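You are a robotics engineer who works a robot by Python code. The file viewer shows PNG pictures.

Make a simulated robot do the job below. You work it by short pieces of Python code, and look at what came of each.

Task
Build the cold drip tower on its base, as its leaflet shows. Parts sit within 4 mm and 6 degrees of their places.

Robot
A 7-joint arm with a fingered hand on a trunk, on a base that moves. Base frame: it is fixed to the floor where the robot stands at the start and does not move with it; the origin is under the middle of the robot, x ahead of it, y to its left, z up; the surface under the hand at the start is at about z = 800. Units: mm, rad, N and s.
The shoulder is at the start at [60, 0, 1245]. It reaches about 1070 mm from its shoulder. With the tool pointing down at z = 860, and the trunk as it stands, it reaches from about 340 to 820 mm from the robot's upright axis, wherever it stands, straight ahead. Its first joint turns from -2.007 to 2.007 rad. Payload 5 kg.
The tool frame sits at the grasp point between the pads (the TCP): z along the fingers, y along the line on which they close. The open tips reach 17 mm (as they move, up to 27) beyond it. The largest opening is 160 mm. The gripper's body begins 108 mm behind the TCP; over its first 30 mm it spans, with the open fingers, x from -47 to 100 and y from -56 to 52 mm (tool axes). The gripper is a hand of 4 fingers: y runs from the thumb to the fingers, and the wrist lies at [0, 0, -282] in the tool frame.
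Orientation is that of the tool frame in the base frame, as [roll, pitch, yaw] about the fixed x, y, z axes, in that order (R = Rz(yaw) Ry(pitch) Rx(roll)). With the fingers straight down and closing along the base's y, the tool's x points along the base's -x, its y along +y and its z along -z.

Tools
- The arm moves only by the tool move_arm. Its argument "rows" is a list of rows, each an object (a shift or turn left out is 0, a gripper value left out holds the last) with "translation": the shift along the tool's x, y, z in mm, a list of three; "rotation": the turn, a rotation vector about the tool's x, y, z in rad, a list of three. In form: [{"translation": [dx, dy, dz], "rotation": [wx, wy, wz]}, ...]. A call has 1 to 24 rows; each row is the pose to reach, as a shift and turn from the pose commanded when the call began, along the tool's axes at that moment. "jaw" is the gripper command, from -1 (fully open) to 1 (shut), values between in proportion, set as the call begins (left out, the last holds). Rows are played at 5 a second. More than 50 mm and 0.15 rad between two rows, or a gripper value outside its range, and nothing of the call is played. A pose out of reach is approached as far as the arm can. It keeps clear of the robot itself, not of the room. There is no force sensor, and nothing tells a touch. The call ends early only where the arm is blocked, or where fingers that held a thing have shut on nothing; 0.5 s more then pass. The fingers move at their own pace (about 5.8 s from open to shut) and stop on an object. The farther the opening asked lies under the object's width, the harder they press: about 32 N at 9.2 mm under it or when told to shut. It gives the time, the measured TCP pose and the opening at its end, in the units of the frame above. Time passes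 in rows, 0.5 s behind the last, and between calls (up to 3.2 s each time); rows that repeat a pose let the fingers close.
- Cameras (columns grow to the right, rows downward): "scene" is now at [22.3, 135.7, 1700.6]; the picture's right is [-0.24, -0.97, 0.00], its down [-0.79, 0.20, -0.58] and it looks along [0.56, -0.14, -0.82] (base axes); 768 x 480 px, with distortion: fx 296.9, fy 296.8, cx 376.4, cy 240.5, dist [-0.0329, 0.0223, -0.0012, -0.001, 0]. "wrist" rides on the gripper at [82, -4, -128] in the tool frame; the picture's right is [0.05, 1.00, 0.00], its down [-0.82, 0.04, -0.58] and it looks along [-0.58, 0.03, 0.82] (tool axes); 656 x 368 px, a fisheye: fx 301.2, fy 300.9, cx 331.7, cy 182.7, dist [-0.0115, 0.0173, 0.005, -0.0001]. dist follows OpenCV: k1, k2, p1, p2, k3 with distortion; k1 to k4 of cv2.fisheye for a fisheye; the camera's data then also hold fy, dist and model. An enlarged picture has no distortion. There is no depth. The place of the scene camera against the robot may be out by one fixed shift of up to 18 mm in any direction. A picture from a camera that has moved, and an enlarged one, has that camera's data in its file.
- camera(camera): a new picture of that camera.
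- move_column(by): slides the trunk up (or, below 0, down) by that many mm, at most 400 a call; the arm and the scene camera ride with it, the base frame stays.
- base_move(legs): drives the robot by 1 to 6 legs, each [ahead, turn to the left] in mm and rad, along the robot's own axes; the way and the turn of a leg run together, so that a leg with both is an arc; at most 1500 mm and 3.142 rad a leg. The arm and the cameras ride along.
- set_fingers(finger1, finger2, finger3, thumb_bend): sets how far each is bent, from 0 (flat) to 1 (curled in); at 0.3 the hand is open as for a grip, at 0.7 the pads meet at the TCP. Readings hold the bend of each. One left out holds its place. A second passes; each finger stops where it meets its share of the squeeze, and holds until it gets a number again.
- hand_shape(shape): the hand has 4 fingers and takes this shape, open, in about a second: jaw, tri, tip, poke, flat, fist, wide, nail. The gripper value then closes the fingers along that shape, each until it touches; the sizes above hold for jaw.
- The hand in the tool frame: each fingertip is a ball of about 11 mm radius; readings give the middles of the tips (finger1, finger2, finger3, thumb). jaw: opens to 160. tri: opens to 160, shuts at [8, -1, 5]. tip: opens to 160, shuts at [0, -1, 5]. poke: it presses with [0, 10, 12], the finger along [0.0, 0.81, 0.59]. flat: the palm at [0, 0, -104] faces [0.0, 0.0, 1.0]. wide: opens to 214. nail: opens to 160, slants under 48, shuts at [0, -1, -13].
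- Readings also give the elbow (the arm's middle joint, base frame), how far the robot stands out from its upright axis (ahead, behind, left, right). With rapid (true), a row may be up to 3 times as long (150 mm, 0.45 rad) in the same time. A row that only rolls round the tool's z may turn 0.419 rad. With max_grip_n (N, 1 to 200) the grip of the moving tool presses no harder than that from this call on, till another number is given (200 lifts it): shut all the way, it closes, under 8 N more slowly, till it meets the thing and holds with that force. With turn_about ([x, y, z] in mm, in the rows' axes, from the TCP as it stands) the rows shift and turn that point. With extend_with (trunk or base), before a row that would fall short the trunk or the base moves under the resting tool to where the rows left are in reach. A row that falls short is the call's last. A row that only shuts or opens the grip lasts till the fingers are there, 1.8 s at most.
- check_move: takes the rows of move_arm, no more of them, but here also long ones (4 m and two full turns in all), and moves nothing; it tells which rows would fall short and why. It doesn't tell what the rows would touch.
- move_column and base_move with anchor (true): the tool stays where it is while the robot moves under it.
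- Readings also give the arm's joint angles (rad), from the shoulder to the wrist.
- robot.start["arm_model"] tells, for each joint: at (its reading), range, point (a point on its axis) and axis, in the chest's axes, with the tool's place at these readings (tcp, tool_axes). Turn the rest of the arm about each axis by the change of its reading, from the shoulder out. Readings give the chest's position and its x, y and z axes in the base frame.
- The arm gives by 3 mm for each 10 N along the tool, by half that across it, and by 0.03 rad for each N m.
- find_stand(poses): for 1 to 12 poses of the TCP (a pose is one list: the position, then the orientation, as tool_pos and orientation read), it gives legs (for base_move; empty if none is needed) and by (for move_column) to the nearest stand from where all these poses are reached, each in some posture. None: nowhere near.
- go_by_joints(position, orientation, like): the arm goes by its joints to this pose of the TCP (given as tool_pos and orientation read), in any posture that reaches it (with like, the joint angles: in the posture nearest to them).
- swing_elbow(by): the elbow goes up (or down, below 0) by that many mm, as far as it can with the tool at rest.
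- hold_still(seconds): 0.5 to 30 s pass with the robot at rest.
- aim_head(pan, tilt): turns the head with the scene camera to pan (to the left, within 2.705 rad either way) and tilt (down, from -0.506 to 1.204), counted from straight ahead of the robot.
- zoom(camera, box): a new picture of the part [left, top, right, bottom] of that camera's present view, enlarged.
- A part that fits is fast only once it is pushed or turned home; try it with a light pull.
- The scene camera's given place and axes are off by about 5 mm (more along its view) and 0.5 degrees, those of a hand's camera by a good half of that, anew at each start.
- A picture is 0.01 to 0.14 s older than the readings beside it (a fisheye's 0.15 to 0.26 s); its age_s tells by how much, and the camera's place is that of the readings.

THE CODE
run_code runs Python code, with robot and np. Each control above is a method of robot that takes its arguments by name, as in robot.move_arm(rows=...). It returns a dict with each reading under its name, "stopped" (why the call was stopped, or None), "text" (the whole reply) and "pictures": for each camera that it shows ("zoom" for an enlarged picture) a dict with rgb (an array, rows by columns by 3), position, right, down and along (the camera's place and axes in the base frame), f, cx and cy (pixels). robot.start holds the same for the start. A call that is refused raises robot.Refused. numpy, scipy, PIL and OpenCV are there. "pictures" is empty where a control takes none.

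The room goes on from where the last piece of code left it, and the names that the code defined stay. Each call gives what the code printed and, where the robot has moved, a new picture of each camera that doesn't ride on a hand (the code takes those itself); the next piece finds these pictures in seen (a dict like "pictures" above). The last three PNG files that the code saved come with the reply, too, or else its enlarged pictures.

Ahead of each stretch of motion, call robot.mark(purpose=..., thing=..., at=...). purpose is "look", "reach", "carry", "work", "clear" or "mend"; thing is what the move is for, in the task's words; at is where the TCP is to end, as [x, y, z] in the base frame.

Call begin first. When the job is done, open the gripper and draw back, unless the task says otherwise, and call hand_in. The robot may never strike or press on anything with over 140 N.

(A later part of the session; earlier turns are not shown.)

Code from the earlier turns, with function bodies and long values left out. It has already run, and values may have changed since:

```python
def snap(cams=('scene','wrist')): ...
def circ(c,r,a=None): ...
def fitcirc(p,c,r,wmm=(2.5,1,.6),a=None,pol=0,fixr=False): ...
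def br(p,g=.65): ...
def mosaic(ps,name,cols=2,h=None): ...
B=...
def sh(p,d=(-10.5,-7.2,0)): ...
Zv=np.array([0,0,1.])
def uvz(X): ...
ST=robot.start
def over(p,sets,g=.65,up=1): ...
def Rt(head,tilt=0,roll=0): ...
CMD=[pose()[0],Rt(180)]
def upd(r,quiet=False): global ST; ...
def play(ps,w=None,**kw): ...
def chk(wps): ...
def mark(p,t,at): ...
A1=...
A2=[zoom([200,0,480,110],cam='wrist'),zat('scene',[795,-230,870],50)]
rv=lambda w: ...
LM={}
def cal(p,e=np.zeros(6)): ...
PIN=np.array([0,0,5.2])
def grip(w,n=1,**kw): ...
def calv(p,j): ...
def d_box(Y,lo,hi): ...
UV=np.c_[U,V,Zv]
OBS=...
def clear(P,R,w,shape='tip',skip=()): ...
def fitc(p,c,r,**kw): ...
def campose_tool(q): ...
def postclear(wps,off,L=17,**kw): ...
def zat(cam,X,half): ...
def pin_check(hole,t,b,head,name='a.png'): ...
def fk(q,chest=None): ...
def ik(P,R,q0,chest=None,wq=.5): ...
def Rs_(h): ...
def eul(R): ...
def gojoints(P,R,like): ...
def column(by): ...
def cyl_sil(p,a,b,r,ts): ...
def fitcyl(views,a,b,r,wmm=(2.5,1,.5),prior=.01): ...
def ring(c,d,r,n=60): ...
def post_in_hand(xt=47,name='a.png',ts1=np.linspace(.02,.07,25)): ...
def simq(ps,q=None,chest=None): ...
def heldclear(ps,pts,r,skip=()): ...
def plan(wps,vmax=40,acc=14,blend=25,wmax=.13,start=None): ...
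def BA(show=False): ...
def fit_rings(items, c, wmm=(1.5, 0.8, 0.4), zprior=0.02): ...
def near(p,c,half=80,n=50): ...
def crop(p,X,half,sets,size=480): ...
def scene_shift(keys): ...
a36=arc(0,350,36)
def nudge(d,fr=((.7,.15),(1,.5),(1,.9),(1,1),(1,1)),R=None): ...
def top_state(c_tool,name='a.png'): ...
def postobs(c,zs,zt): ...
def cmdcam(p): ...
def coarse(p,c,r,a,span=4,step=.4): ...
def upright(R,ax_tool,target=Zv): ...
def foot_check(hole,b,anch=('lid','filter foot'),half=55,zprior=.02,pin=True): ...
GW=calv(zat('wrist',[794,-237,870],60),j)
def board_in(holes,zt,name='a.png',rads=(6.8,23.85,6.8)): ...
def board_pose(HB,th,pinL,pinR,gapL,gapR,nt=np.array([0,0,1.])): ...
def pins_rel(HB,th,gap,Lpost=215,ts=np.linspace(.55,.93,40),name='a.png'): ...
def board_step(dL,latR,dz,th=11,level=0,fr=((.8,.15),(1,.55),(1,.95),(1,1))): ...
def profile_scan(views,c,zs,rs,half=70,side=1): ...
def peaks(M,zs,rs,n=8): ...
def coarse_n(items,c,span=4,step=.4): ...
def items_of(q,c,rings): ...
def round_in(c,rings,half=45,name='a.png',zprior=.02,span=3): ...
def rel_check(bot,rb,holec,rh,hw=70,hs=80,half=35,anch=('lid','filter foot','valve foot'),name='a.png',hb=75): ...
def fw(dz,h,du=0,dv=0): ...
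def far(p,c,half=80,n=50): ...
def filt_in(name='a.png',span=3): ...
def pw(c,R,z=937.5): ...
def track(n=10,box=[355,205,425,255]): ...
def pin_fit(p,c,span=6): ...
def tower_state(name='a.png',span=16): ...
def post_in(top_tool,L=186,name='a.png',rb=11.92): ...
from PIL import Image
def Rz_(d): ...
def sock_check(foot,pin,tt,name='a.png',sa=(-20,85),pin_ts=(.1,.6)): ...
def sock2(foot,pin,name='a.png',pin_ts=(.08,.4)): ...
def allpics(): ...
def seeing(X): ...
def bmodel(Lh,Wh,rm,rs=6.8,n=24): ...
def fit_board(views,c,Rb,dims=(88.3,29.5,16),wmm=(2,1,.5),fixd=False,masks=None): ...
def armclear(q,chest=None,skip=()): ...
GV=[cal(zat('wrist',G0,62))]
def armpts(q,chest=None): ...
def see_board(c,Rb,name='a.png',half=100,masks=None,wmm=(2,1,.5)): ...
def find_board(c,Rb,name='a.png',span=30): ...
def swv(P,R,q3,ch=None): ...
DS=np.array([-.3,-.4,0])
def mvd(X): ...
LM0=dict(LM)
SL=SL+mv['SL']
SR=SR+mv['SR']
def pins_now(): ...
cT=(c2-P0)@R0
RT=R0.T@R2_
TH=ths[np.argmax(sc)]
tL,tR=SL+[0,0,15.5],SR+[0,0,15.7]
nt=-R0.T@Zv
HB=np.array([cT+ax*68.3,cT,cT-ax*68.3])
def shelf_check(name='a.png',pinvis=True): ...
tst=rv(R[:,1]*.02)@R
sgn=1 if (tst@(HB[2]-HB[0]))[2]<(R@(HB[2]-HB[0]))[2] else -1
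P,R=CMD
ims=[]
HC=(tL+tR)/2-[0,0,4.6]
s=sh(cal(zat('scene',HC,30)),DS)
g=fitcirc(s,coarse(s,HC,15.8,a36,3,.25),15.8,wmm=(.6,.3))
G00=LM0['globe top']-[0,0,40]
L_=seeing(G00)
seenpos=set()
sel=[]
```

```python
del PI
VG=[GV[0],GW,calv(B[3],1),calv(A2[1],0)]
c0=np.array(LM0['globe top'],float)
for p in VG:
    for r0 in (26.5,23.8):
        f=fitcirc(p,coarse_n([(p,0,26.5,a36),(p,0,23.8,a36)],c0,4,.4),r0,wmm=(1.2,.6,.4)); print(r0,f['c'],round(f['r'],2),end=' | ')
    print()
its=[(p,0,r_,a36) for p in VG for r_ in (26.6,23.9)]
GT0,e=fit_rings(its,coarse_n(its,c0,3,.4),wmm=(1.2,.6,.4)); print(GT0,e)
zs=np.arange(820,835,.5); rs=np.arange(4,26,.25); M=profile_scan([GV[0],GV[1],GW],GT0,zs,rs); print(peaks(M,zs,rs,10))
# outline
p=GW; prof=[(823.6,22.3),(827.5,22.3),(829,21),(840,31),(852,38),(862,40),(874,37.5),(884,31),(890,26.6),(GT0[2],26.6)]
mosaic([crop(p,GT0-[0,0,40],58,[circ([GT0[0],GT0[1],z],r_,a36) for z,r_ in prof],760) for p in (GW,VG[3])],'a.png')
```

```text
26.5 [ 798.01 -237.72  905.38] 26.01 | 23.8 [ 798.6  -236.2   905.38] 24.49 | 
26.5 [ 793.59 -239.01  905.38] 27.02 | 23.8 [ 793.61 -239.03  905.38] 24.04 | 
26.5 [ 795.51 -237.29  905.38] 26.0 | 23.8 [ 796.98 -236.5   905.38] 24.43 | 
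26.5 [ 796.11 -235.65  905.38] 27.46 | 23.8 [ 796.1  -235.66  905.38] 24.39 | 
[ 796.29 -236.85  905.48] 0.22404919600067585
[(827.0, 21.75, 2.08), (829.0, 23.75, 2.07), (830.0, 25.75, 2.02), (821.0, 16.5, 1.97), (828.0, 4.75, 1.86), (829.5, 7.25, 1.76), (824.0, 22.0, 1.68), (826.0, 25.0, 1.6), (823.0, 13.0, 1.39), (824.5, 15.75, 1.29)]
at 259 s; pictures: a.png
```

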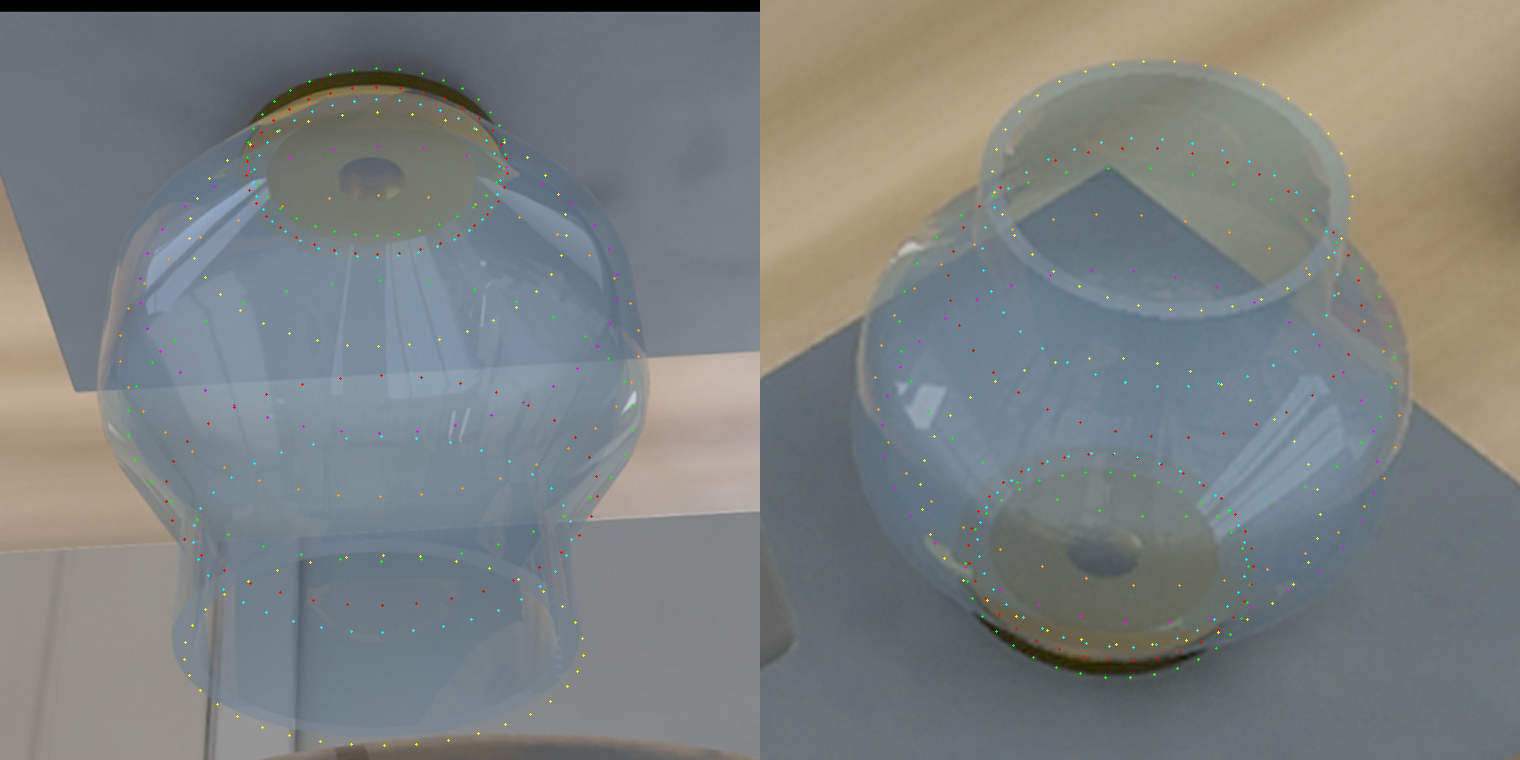

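```python
RO,RI=27.5,24.5; cs=[]
for p in VG:
    its=[(p,0,r_,a36) for r_ in (RO,RI)]; x,e=fit_rings(its,coarse_n(its,c0,6,.3),wmm=(1,.5,.3),zprior=5); cs.append(x); print(x,e)
A_=[];b_=[]
for p,x in zip(VG,cs):
    d=x-p['position']; d/=np.linalg.norm(d); M=np.eye(3)-np.outer(d,d); A_.append(M); b_.append(M@x)
GT0=np.linalg.lstsq(np.vstack(A_),np.concatenate(b_),rcond=None)[0]; print('rim',GT0,[np.round(M@GT0-b,1) for M,b in zip(A_,b_)])
GT=mvd(GT0); print('now',GT,uvz(GT))
GP=[(-80,22),(-76,22),(-66,31),(-52,40.5),(-36,42.3),(-26,37),(-16,27.5),(0,27.5)]
def d_globe(X,c=None):
    c=GT if c is None else c; r_=np.hypot(X[:,0]-c[0],X[:,1]-c[1]); z=X[:,2]-c[2]; zz=np.linspace(-80,0,81); rr=np.interp(zz,*zip(*GP))
    d=np.hypot(r_[:,None]-rr,z[:,None]-zz).min(1); return np.where((r_<np.interp(z,zz,rr))&(z<0),-d,d)
OBS['globe']=d_globe
Xs=(tL-tR)/np.linalg.norm(tL-tR); RS=np.c_[np.cross(Xs,Zv),Xs,Zv]
OBS['shelf2']=lambda X:d_box((X-HC)@RS,[-30,-88.5,-11],[30,88.5,0])
snap(); s=sh(cal(zat('scene',GT-[0,0,40],62)),DS)
mosaic([crop(GW,GT0-[0,0,40],58,[circ(GT0+[0,0,z],r_,a36) for z,r_ in GP],640),crop(s,GT-[0,0,40],58,[circ(GT,RO)],640)],'a.png')
for h in (115,150,180,205):
    for tl in (0,10,20,30):
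        R=Rt(h,tl,-1.7); P=GT-[0,0,8]-R@PIN; Q=simq(plan([(P+[0,0,330],R),(P,R)],vmax=60)); print(h,tl,'tip',clear(P,R,72,'tip',('globe',)),'jaw',clear(P,R,72,'jaw',('globe',)),'tri',clear(P,R,72,'tri',('globe',)),Q[-1].round(2),armclear(Q[-1,:7]))
```

```text
[ 798.6  -236.19  905.38] 0.006724748334649222
[ 794.06 -239.22  905.37] 0.1342361890513164
[ 796.98 -236.48  905.37] 0.03425729946913916
[ 796.12 -235.66  905.37] 0.03525997196411507
rim [ 799.3  -237.14  902.92] [array([-0.2,  0.5, -0.4]), array([-0. ,  0.2,  0.1]), array([-0.1, -0.5, -0.1]), array([ 0.4, -0.1,  0.4])]
now [ 805.06 -259.93  902.92] [ 617.26 -578.5   902.92]
115 0 tip (-21.6, 'board') jaw (-7.1, 'board') tri (-21.4, 'board') [ 0.37  1.72  0.3   0.2  -0.68  1.39 -1.15 11.08] (33.5, 'shelf2')
115 10 tip (-21.3, 'board') jaw (-8.6, 'board') tri (-21.3, 'board') [ 0.35  1.57  0.21  0.52 -0.68  1.09 -0.88  0.  ] (57.6, 'leaf')
115 20 tip (-21.4, 'board') jaw (-8.7, 'board') tri (-21.4, 'board') [ 0.29  1.45  0.11  0.82 -0.78  0.81 -0.53  0.  ] (55.0, 'leaf')
115 30 tip (-21.5, 'board') jaw (-8.7, 'board') tri (-21.5, 'board') [ 0.18  1.41 -0.02  0.96 -0.94  0.65 -0.16  0.  ] (50.9, 'leaf')
150 0 tip (-21.9, 'board') jaw (-9.6, 'board') tri (-21.9, 'board') [ 0.39  1.72  0.38  0.2  -0.77  1.4  -1.76 13.26] (33.4, 'shelf2')
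150 10 tip (-19.9, 'board') jaw (-10.7, 'board') tri (-19.9, 'board') [ 0.45  1.52  0.34  0.66 -0.7   0.97 -1.48  0.  ] (75.1, 'shelf2')
150 20 tip (-14.1, 'board') jaw (-3.7, 'board') tri (-14.1, 'board') [ 0.45  1.38  0.26  1.   -0.72  0.55 -1.15  0.  ] (63.1, 'shelf2')
150 30 tip (-10.4, 'board') jaw (3.5, 'board') tri (-10.4, 'board') [ 0.31  1.3   0.02  1.21 -0.75  0.17 -0.71  0.  ] (28.0, 'shelf2')
180 0 tip (-9.1, 'board') jaw (-2.7, 'board') tri (-9.1, 'board') [ 0.39  1.72  0.45  0.2  -0.85  1.42 -2.28 15.38] (33.3, 'shelf2')
180 10 tip (2.1, 'board') jaw (6.7, 'board') tri (2.1, 'board') [ 0.5   1.57  0.46  0.58 -0.74  1.05 -2.12  0.  ] (75.9, 'shelf2')
180 20 tip (3.9, 'board') jaw (17.8, 'board') tri (3.9, 'board') [ 0.62  1.44  0.49  0.94 -0.68  0.63 -1.93  0.  ] (90.4, 'shelf2')
180 30 tip (7.6, 'board') jaw (28.7, 'board') tri (7.6, 'board') [ 0.69  1.4   0.49  1.15 -0.65  0.28 -1.8   0.  ] (79.3, 'shelf2')
205 0 tip (19.9, 'board') jaw (20.3, 'board') tri (19.9, 'board') [ 0.39  1.72  0.5   0.2  -0.92  1.43 -2.71 16.89] (33.0, 'shelf2')
205 10 tip (32.3, 'board') jaw (31.5, 'board') tri (32.3, 'board') [ 0.44  1.74  0.55  0.2  -0.79  1.33 -2.77  0.52] (32.3, 'shelf2')
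205 20 tip (40.1, 'board') jaw (43.6, 'board') tri (40.1, 'board') [ 0.66  1.56  0.64  0.72 -0.69  0.9  -2.62  0.  ] (100.4, 'shelf2')
205 30 tip (45.9, 'board') jaw (45.9, 'foam') tri (45.9, 'foam') [ 0.81  1.56  0.75  0.9  -0.63  0.68 -2.66  0.  ] (114.7, 'shelf2')
at 259 s; pictures: a.png
```

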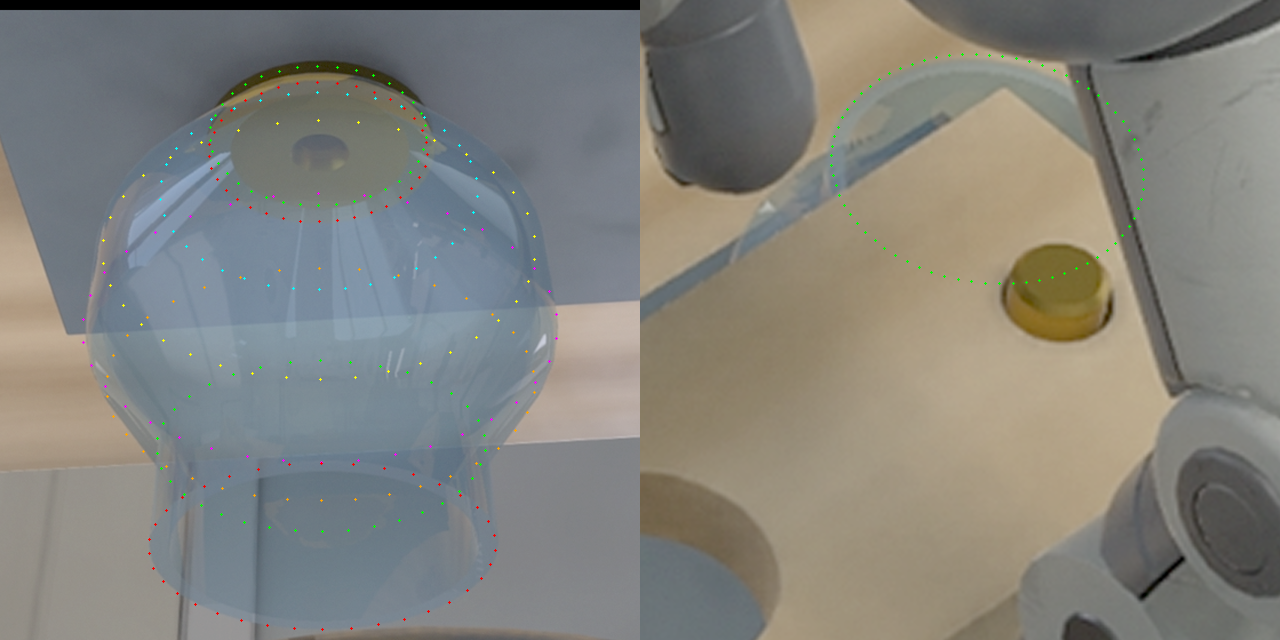

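```python
Rg=Rt(204,25,-1.8); Pg=GT-[0,0,6.5]-Rg@PIN
P0,R0=CMD[0].copy(),CMD[1].copy()
wps=[(P0+[0,0,48],R0),(UV@[520,-480,1225],Rt(170,12,-1)),(Pg+UV@[-45,0,170],Rg),(Pg+[0,0,62],Rg),(Pg+[0,0,30],Rg)]
ps=plan(wps,vmax=42,acc=12,blend=35,wmax=.14); Q=simq(ps+[(Pg,Rg)])
cs=(min(clear(*p,max(72,160-27*(i*.2-.4)),'tip') for i,p in enumerate(ps)),min(clear(*p,72,'tip') for p in ps[2:]),min(armclear(q_[:7]) for q_ in Q)); print(len(ps),cs,Q[-1].round(2)); chk(wps)
assert min(cs)[0]>12
mark('reach','globe',Pg)
upd(robot.hand_shape(shape='tip'))
r=play(ps,w=72,max_grip_n=18)
def globe_in(c,name='a.png',span=5):
    snap(); P,R=CMD; p=cmdcam(zat('wrist',c-[0,0,25],62)); d=c-p['position']; a0=np.arctan2(-d[1],-d[0]); a=a0+np.radians(np.arange(0,360,6))
    its=[(p,0,RO,a),(p,0,RI,a)]; x,e=fit_rings(its,coarse_n(its,c,span,.4),wmm=(1.2,.6,.3),zprior=.02); xz,_=fit_rings(its,coarse_n(its,c,span,.4),wmm=(1,.5,.3),zprior=30)
    b=x-[0,0,75.7]; p2=cmdcam(zat('wrist',b,34)); its=[(p2,0,21.8,a36),(p2,-3.3,21.9,near(p2,b,70))]; b,e2=fit_rings(its,coarse_n(its,b,4,.3),wmm=(.8,.4),zprior=30)
    print('rim',x,'in tool',(x-P)@R,'pinch off',x-P-R@PIN,'at given z',xz-P-R@PIN,'rim - collar',x-b,round(e,2),round(e2,2))
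    mosaic([over(p,[circ(x,RO),circ(x,RI)]),over(p2,[circ(b,21.8),circ(b-[0,0,3.3],21.9,near(p2,b,70))])],name); return (x-P)@R,(b-P)@R
gt,gb=globe_in(GT)
```

```text
21 ((18.7, 'globe'), (18.7, 'globe'), (108.8, 'shelf2')) [ 0.74  1.54  0.69  0.84 -0.66  0.76 -2.6   0.  ]
every row is in reach
fingertips at the last pose, as now bent (base frame): [[762.0, -228.0, 915.0], [787.0, -217.0, 926.0], [812.0, -206.0, 940.0], [825.0, -305.0, 926.0]]
t 259.8 stop None P [ 525.  -101.7 1192.6] err [ 0.3  -0.99  0.85] rot(deg) [-0.11 -0.01 -0.07] grip 160.4 
   tips [[30.1, 118.0, -9.9], [0.8, 89.9, 6.5], [-30.0, 118.0, -8.8], [-0.4, -88.9, 6.0]] q [0.532, 0.37, 0.365, 2.007, -0.419, 0.923, -0.745] chest [0.5, -0.2, 1374.0]
t 264.3 stop None P [ 804.1 -259.8  931.4] err [0.99 1.16 0.27] rot(deg) [ 0.11 -0.13 -0.36] grip 71.9 
   tips [[30.5, 121.3, -12.0], [0.0, 46.5, 6.0], [-30.5, 125.0, -15.7], [0.5, -48.8, 3.7]] q [0.747, 1.475, 0.672, 0.904, -0.63, 0.763, -2.58] chest [0.6, -0.3, 1374.0]
rim [ 802.72 -258.05  903.26] in tool [11.06  1.93 25.68] pinch off [ -2.34   1.87 -23.16] at given z [ -2.     2.06 -23.5 ] rim - collar [-0.3  -1.31 75.7 ] 0.01 0.08
at 264 s; pictures: scene, a.png
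```

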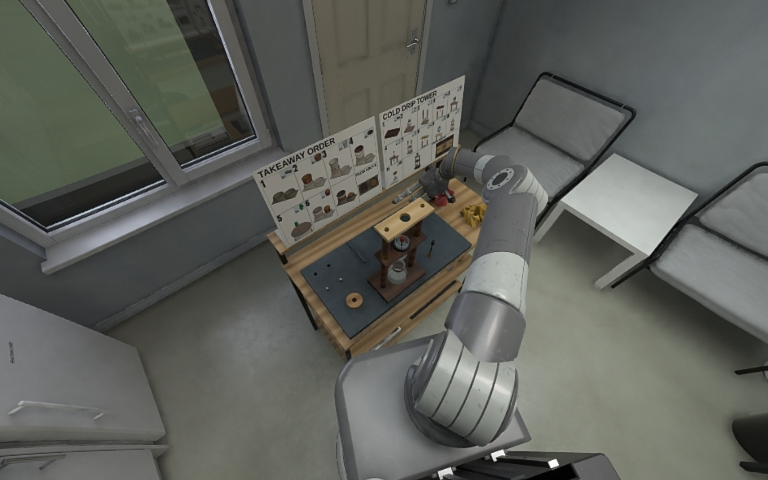

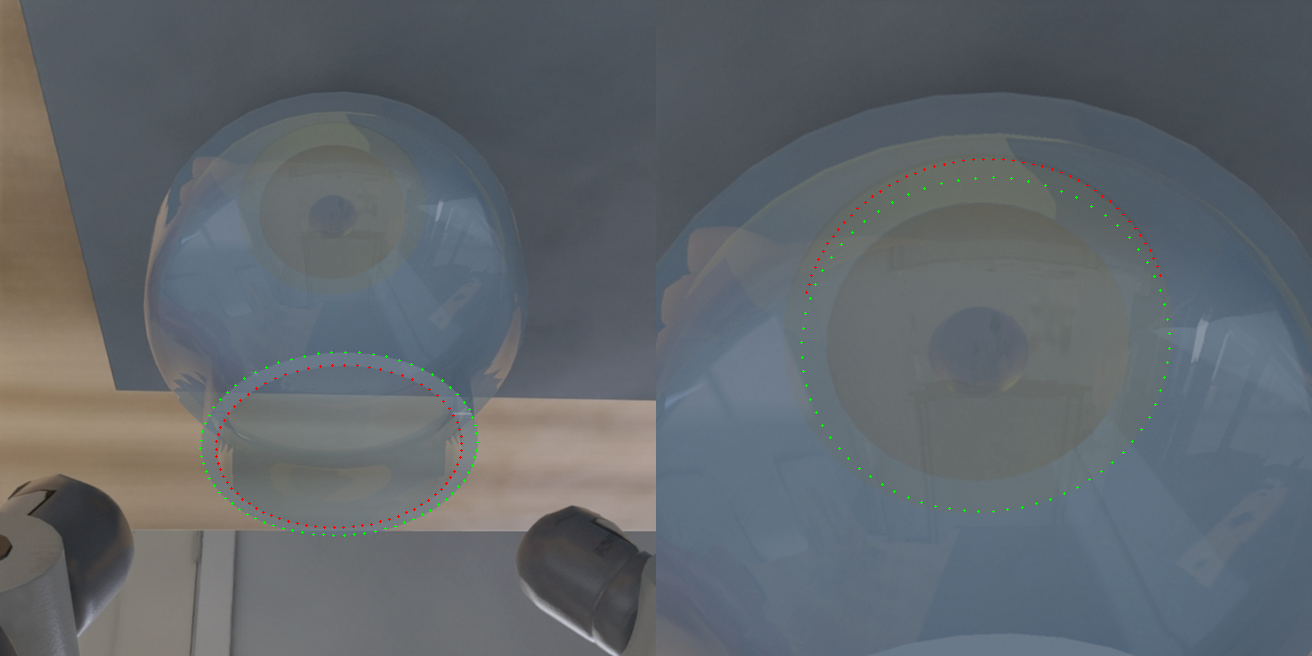

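```python
nudge([-2.2,2.0,-29.7],fr=((.5,.12),(.9,.4),(1,.7),(1,.92),(1,.99),(1,1)))
def globe_in(c,name='a.png',span=5):
    snap(); P,R=CMD; p=cmdcam(zat('wrist',c-[0,0,5],48)); a=np.radians(np.arange(0,360,6))
    its=[(p,0,RO,a),(p,0,RI,a)]; c1=coarse_n(its,c,span,.4); x,e=fit_rings(its,c1,wmm=(1.2,.6,.3),zprior=.02); xz,_=fit_rings(its,c1,wmm=(1,.5,.3),zprior=30)
    b=x-[0,0,75.7]; p2=cmdcam(zat('wrist',b,34)); f=fitcirc(p2,coarse_n([(p2,0,17.9,a36),(p2,0,5.8,a36)],b,4,.3),17.9,wmm=(.8,.4)); b=f['c']
    print('rim',x,'in tool',(x-P)@R,'pinch off',x-P-R@PIN,'at given z',xz-P-R@PIN,'rim - collar',x-b,'collar in tool',(b-P)@R,round(f['r'],2))
    mosaic([over(p,[circ(x,RO),circ(x,RI)]),over(p2,[circ(b,f['r'])])],name); return (x-P)@R,(b-P)@R
GT=np.array([802.8,-258,903.1]); gt,gb=globe_in(GT)
```

```text
t 265.9 stop None P [ 800.9 -260.3  900.8] err [-0.01 -1.34 -0.63] rot(deg) [ 0.11 -0.13 -0.36] grip 71.9 
   tips [[30.5, 121.3, -12.0], [0.0, 46.5, 6.0], [-30.5, 125.0, -15.7], [0.5, -48.8, 3.7]] q [0.738, 1.534, 0.67, 0.862, -0.628, 0.744, -2.595] chest [0.6, -0.4, 1374.0]
rim [ 802.86 -256.61  903.89] in tool [-3.5   1.43 -1.03] pinch off [0.   1.32 7.16] at given z [1.05 1.71 6.38] rim - collar [ 0.37 -0.01 75.7 ] collar in tool [28.78 -0.79 67.41] 17.95
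at 266 s; pictures: scene, a.png
```

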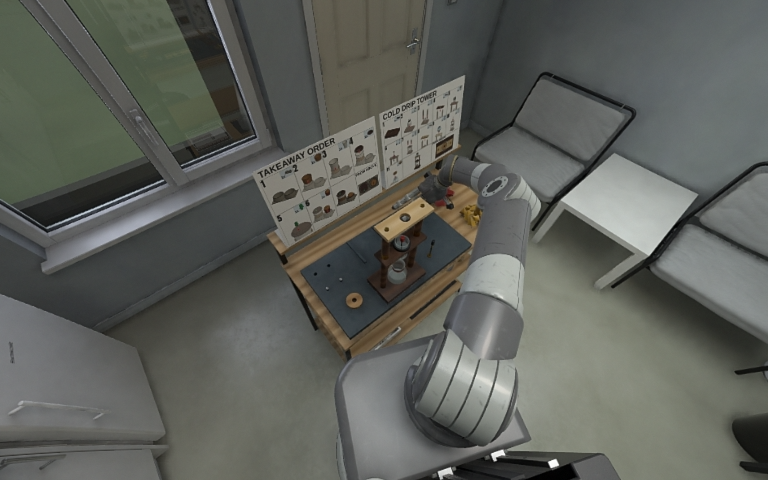

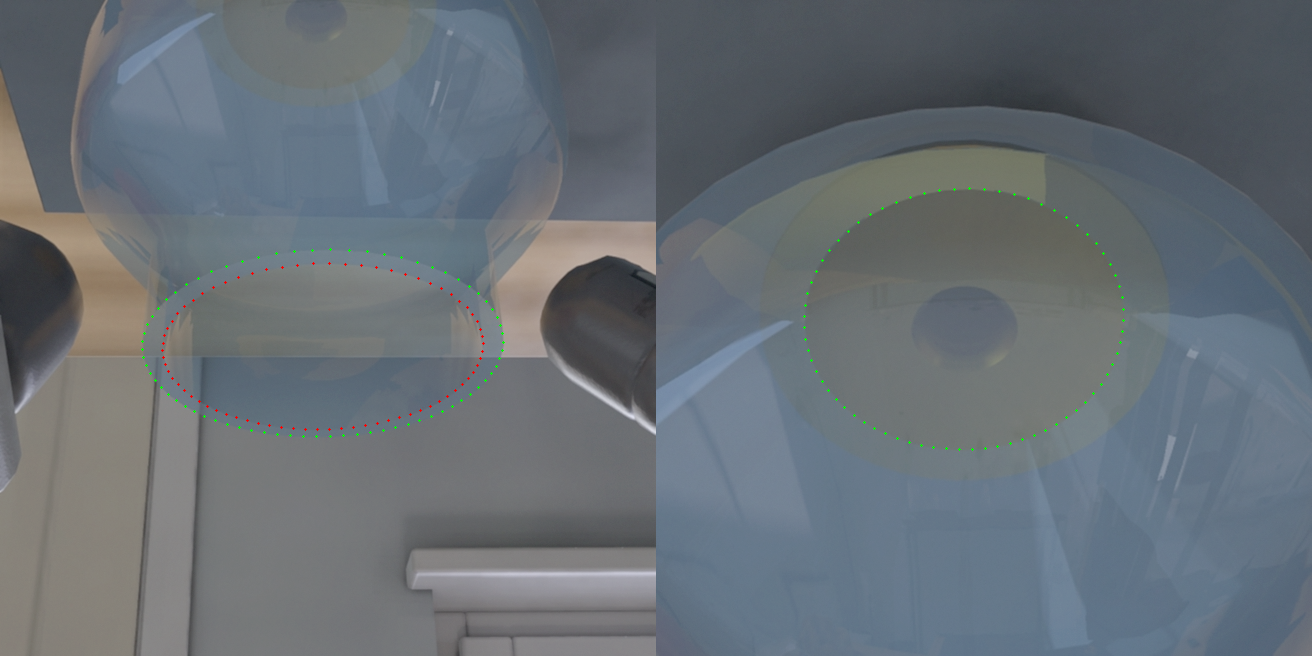

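```python
play([(CMD[0]+[.2,1.2,0],Rg)]*5,w=44,max_grip_n=18)
gt,gb=globe_in(GT+[0,1,.5],name='b.png')
assert 48<ST['grip_width']<56
OBS.pop('globe',None)
mark('carry','globe',HC+[0,0,78])
P0=CMD[0].copy()
r=play([(P0+UV@[a,0,b],Rg) for a,b in ((0,4),(0,12),(0,24),(0,38),(-1,53),(-4,67),(-8,77),(-10,81.8),(-10,82))])
gt,gb=globe_in(CMD[0]+Rg@gt,name='b.png')
hc=np.r_[GT[:2],823.6]; p=cmdcam(zat('wrist',hc,30)); f=fitcirc(p,coarse(p,hc,15.8,a36,4,.3),15.8,wmm=(2.5,1,.5)); print('foam hole',f['c'],f['r'])
b=CMD[0]+Rg@gb; s=sh(cal(zat('scene',b,60)),DS)
mosaic([over(p,[circ(f['c'],f['r'])]),Image.fromarray(br(zat('wrist',b-[0,0,15],50),.7)),Image.fromarray(br(s,.7))],'a.png',cols=2)
```

```text
t 268.0 stop None P [ 801.  -258.3  902.8] err [-0.11 -0.54  1.37] rot(deg) [ 0.06 -0.15 -0.27] grip 50.1 
   tips [[30.3, 100.7, 1.8], [0.6, 33.7, 6.3], [-30.2, 95.2, 4.2], [0.0, -38.3, 4.4]] q [0.737, 1.529, 0.668, 0.866, -0.628, 0.742, -2.59] chest [0.7, -0.4, 1374.0]
rim [ 802.68 -257.34  905.05] in tool [-2.99 -0.15 -2.61] pinch off [-0.37 -0.61  8.33] at given z [1.53 0.01 6.88] rim - collar [ 0.47  0.02 75.7 ] collar in tool [29.39 -2.35 65.79] 17.94
t 270.0 stop None P [ 793.  -262.2  984.3] err [ 0.94 -0.18  0.87] rot(deg) [ 0.04 -0.1   0.08] grip 50.1 
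   tips [[30.3, 100.7, 1.8], [0.6, 33.7, 6.3], [-30.2, 95.2, 4.2], [0.0, -38.3, 4.4]] q [0.796, 1.347, 0.675, 1.042, -0.62, 0.764, -2.552] chest [0.7, -0.4, 1374.0]
rim [ 793.15 -261.89  987.38] in tool [-2.62 -0.2  -3.14] pinch off [-0.86 -0.9   8.65] at given z [-0.41 -0.65  8.33] rim - collar [-0.06 -0.21 75.7 ] collar in tool [29.23 -2.42 65.5 ] 17.92
foam hole [ 806.23 -253.9   823.6 ] 16.65457822382025
at 270 s; pictures: scene, b.png, a.png
```

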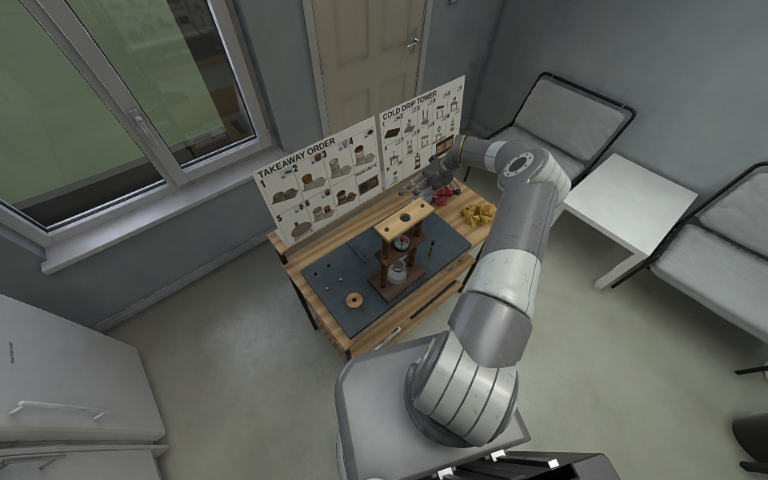

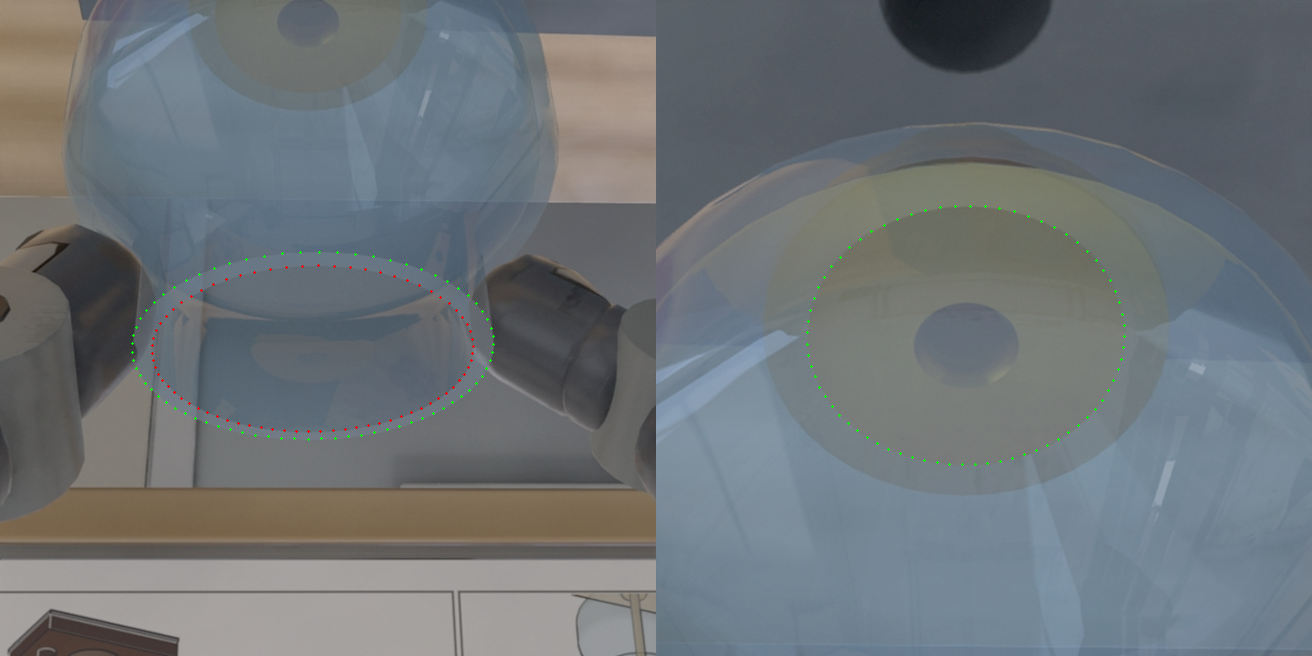

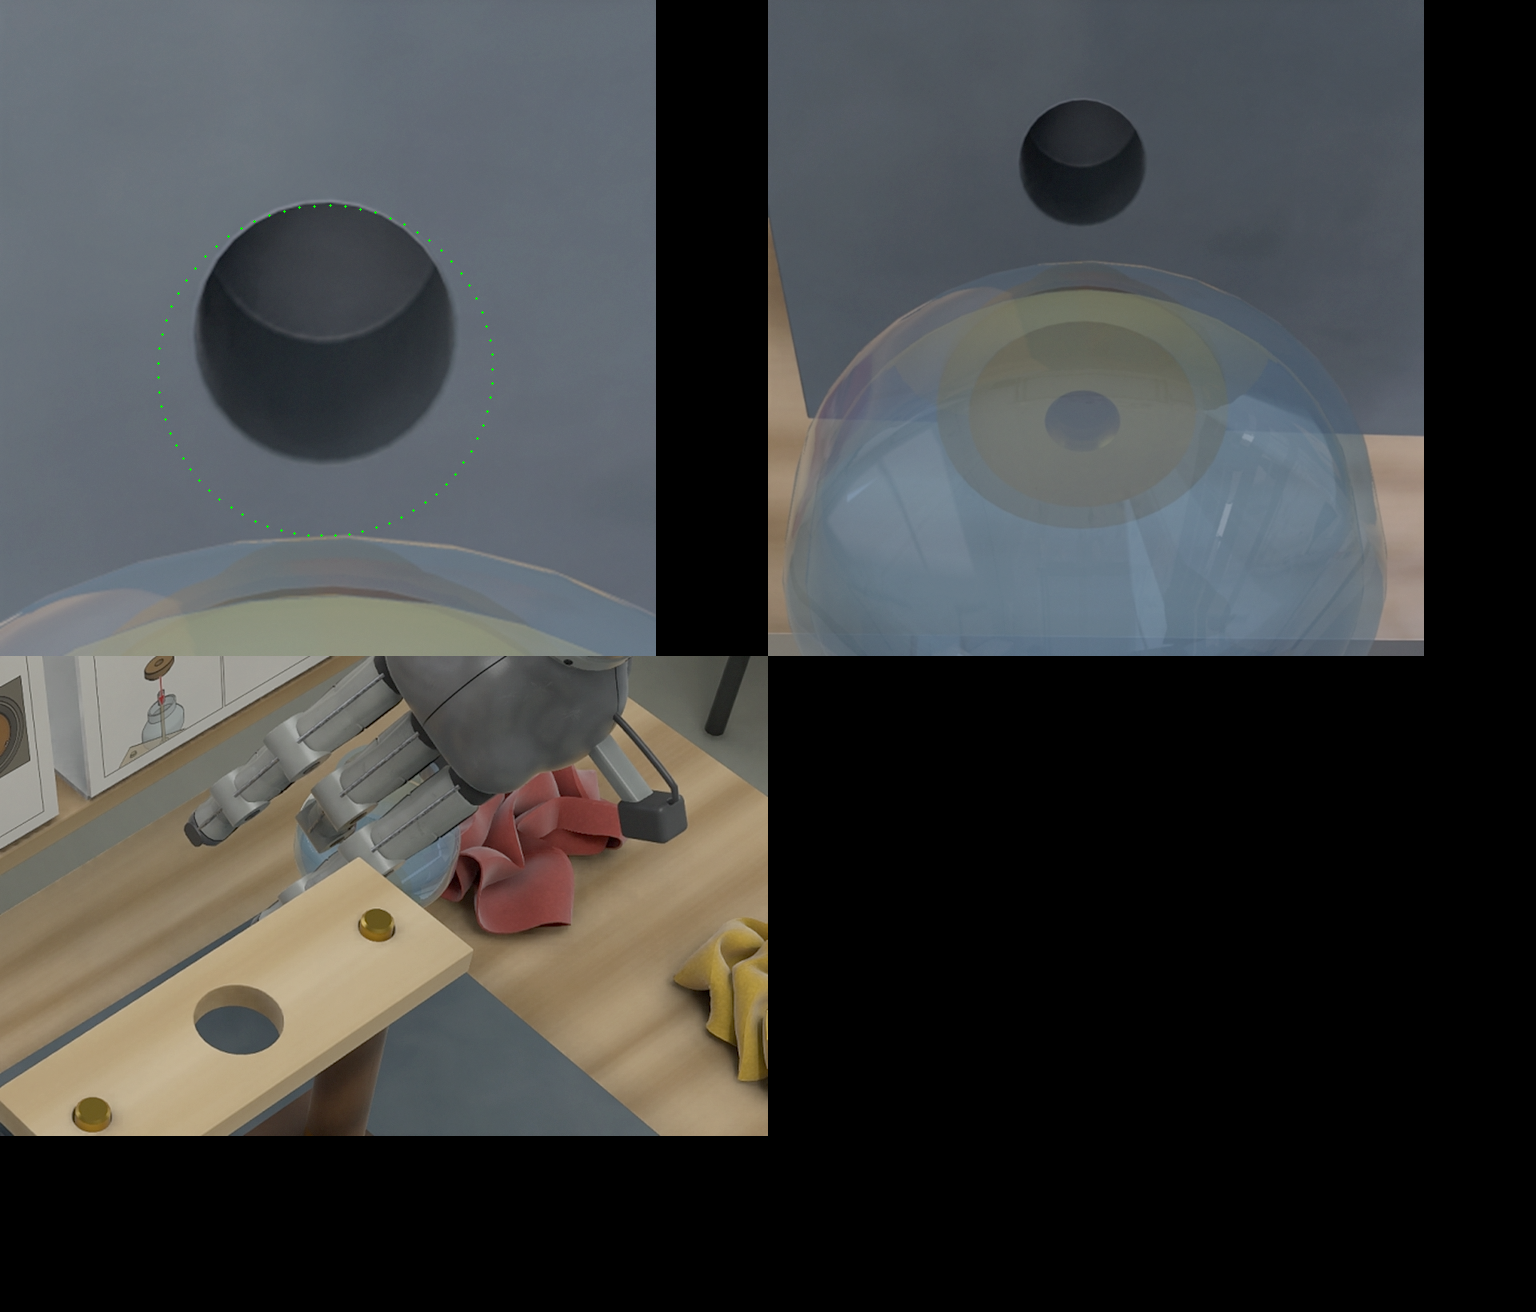

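```python
P0,R0=CMD[0].copy(),CMD[1].copy(); R2=Rz_(-2)@R0
Pe=HC+[0,0,3.5+30]-R2@gb
wps=[(P0+UV@[-30,10,120],R0),(UV@[500,-440,Pe[2]+20],R2),(Pe+[0,0,22],R2),(Pe,R2)]
ps=plan(wps,vmax=34,acc=7,blend=45); Q=simq(ps)
ax=(gb-gt)/75.7; cs=(heldclear(ps,np.array([gt+ax*42]),43,('foam',)),heldclear(ps[:-3],np.array([gt+ax*92]),12,('foam',)),min(clear(*p,50,'tip') for p in ps),min(armclear(q_[:7]) for q_ in Q)); print(len(ps),cs,Q[-1].round(2),Q[:,7].max()); chk(wps)
assert min(cs)[0]>10
mark('carry','globe',Pe-[0,0,30])
r=play(ps)
gt,gb=globe_in(CMD[0]+CMD[1]@gt,name='b.png')
b=CMD[0]+CMD[1]@gb; m=(b+HC)/2; w=cmdcam(zat('wrist',m,42)); s=sh(cal(zat('scene',m,42)),DS)
mosaic([crop(p,m,42,[circ(b,17.9,a36),circ(HC,15.8,a36)],640) for p in (w,s)],'a.png')
```

```text
23 ((24.2, 'shelf2'), (14.7, 'shelf2'), (42.3, 'board'), (155.9, 'shelf2')) [ 1.59 -0.04  1.22  2.26  0.39  0.78 -2.95  0.  ] 0.045723974921429544
every row is in reach
fingertips at the last pose, as now bent (base frame): [[448.0, 7.0, 1280.0], [500.0, -45.0, 1287.0], [501.0, 21.0, 1303.0], [526.0, -112.0, 1286.0]]
t 274.9 stop None P [ 510.5  -77.1 1292.3] err [0.61 0.12 1.36] rot(deg) [0.12 0.11 0.2 ] grip 50.1 
   tips [[30.3, 100.7, 1.8], [0.6, 33.7, 6.3], [-30.2, 95.2, 4.2], [0.0, -38.3, 4.4]] q [1.911, 0.251, 1.669, 2.258, -0.105, 0.674, -2.454] chest [0.5, -0.5, 1374.3]
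rim [ 511.6   -76.81 1294.47] in tool [-3.06 -0.15 -2.47] pinch off [-0.28 -0.55  8.23] at given z [-0.81 -0.88  8.65] rim - collar [ 0.56  0.07 75.7 ] collar in tool [29.41 -2.38 65.88] 17.95
at 275 s; pictures: scene, b.png, a.png
```

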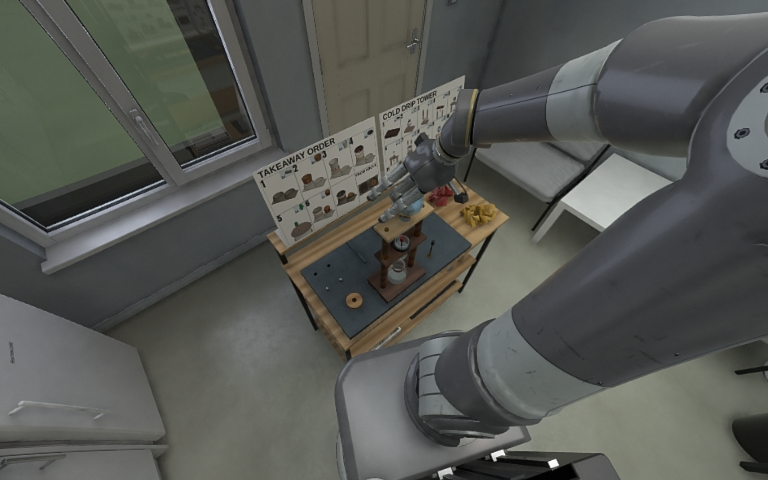

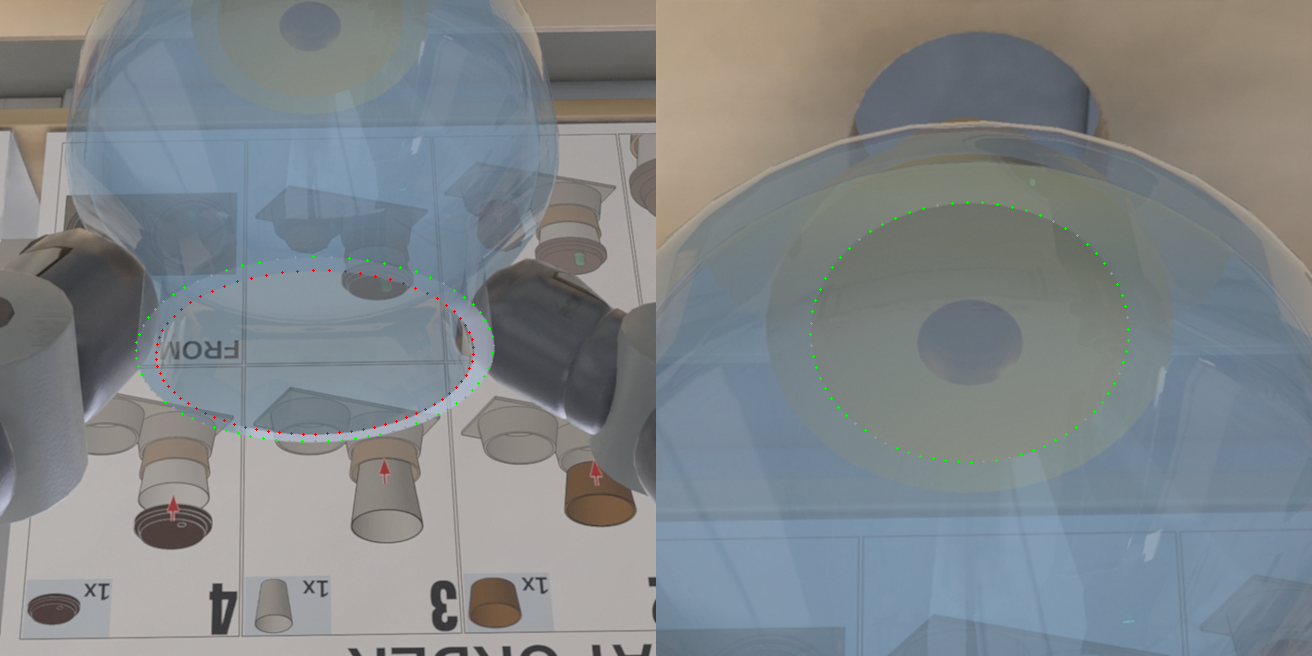

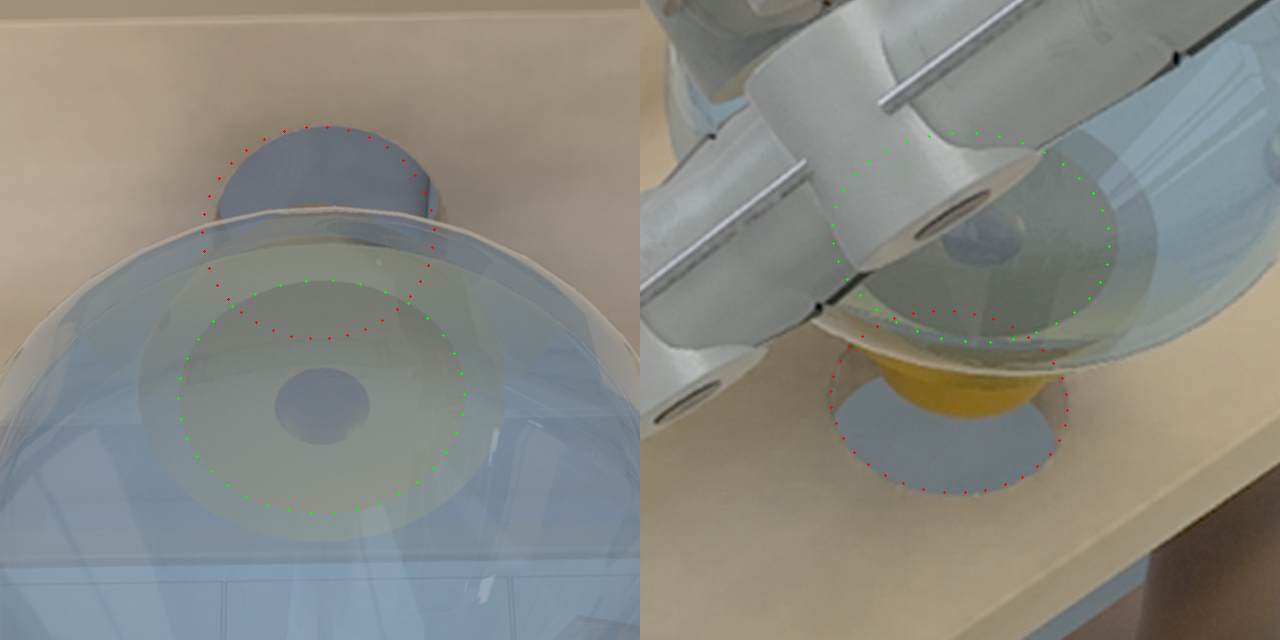

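```python
def globe_check(name='a.png',hole=True):
    snap(); P,R=CMD; b=P+R@gb; m=(b+HC)/2; w=cmdcam(zat('wrist',m,42)); s=sh(cal(zat('scene',m,42)),DS); A=[];y=[];ims=[]
    for nm,p in (('wrist',w),('scene',s)):
        d=m-p['position']; e=d[:2]/np.linalg.norm(d[:2]); lat=np.array([-e[1],e[0]]); k=np.linalg.norm(d[:2])/-d[2]; a0=np.arctan2(-d[1],-d[0])
        pp=[]
        for t_ in (tL,tR):
            q=cmdcam(zat('wrist',t_,20)) if nm=='wrist' else sh(cal(zat('scene',t_,22)),DS); pp.append(pin_fit(q,t_,4)-t_)
        h=HC+(np.mean(pp,0) if nm=='wrist' else pp[0])*[1,1,0]
        if hole:
            a=near(p,HC,65); hh=fitcirc(p,coarse(p,HC,15.8,a,3,.25),15.8,a=a,wmm=(.6,.3),fixr=True)['c']; print('  hole',hh-HC,'pins',np.round(pp,2)); h=hh
        else: print('  pins',np.round(pp,2))
        a=a36 if nm=='wrist' else a0+np.radians(np.linspace(-40,130,40)); its=[(p,0,17.93,a),(p,0,22.9,a if nm=='scene' else far(p,b,110))]
        f,_=fit_rings(its,coarse_n(its,b,3,.25),wmm=(.6,.3),zprior=30)
        print(nm,'collar',f-b,'lat %.2f rad %.2f'%((f-h)[:2]@lat,(f-h)[:2]@e))
        A+=[[*lat,0],[*(e*.7),k*.7]]; y+=[(f-h)[:2]@lat,.7*(f-h)[:2]@e]; ims.append(crop(p,m,40,[circ(f,17.9,a36),circ(h,15.8,a36),circ(f,22.9,a36)],640))
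    A=np.array(A); x=np.linalg.lstsq(np.r_[A,[[0,0,.25]]],np.r_[y,0],rcond=None)[0]; print('collar - hole',x,'res',A@x-y,'gap',b[2]-3.6-HC[2]+x[2]); mosaic(ims,name); return x
x=globe_check('b.png'); assert np.abs(x).max()<3
nudge([-x[0],-x[1],-21],fr=((.6,.12),(1,.4),(1,.7),(1,.92),(1,.99),(1,1)))
x=globe_check(hole=False)
```

```text
hole [-0.75  1.24  0.  ] pins [[-2.7  -1.46  0.  ]
 [-0.94  1.46  0.  ]]
wrist collar [0.05 0.05 0.  ] lat -1.37 rad 0.21
  hole [-0.36  0.16  0.  ] pins [[-3.12  1.34  0.  ]
 [-4.16  1.21  0.  ]]
scene collar [ 0.42 -1.31 -0.  ] lat -1.00 rad 1.27
collar - hole [ 0.53 -1.29  0.31] res [-0.02 -0.03  0.03 -0.  ] gap 29.787065193137632
t 276.6 stop None P [ 508.9  -75.8 1270.3] err [-0.46  0.13  0.36] rot(deg) [0.08 0.22 0.2 ] grip 50.1 
   tips [[30.3, 100.7, 1.8], [0.6, 33.7, 6.3], [-30.2, 95.2, 4.2], [0.0, -38.3, 4.4]] q [1.789, 0.264, 1.543, 2.285, -0.101, 0.606, -2.436] chest [0.4, -0.2, 1374.3]
  pins [[ 0.2   1.26  0.01]
 [-0.32  1.72  0.01]]
wrist collar [0.33 0.14 0.  ] lat 0.06 rad -0.15
  pins [[-2.85  1.77  0.  ]
 [-4.3   0.09  0.  ]]
scene collar [ 0.18 -1.8   0.  ] lat -1.06 rad 3.16
collar - hole [-0.9  -0.87  2.6 ] res [-0.46  0.76 -0.09 -1.  ] gap 11.085379114263592
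at 277 s; pictures: scene, b.png, a.png
```

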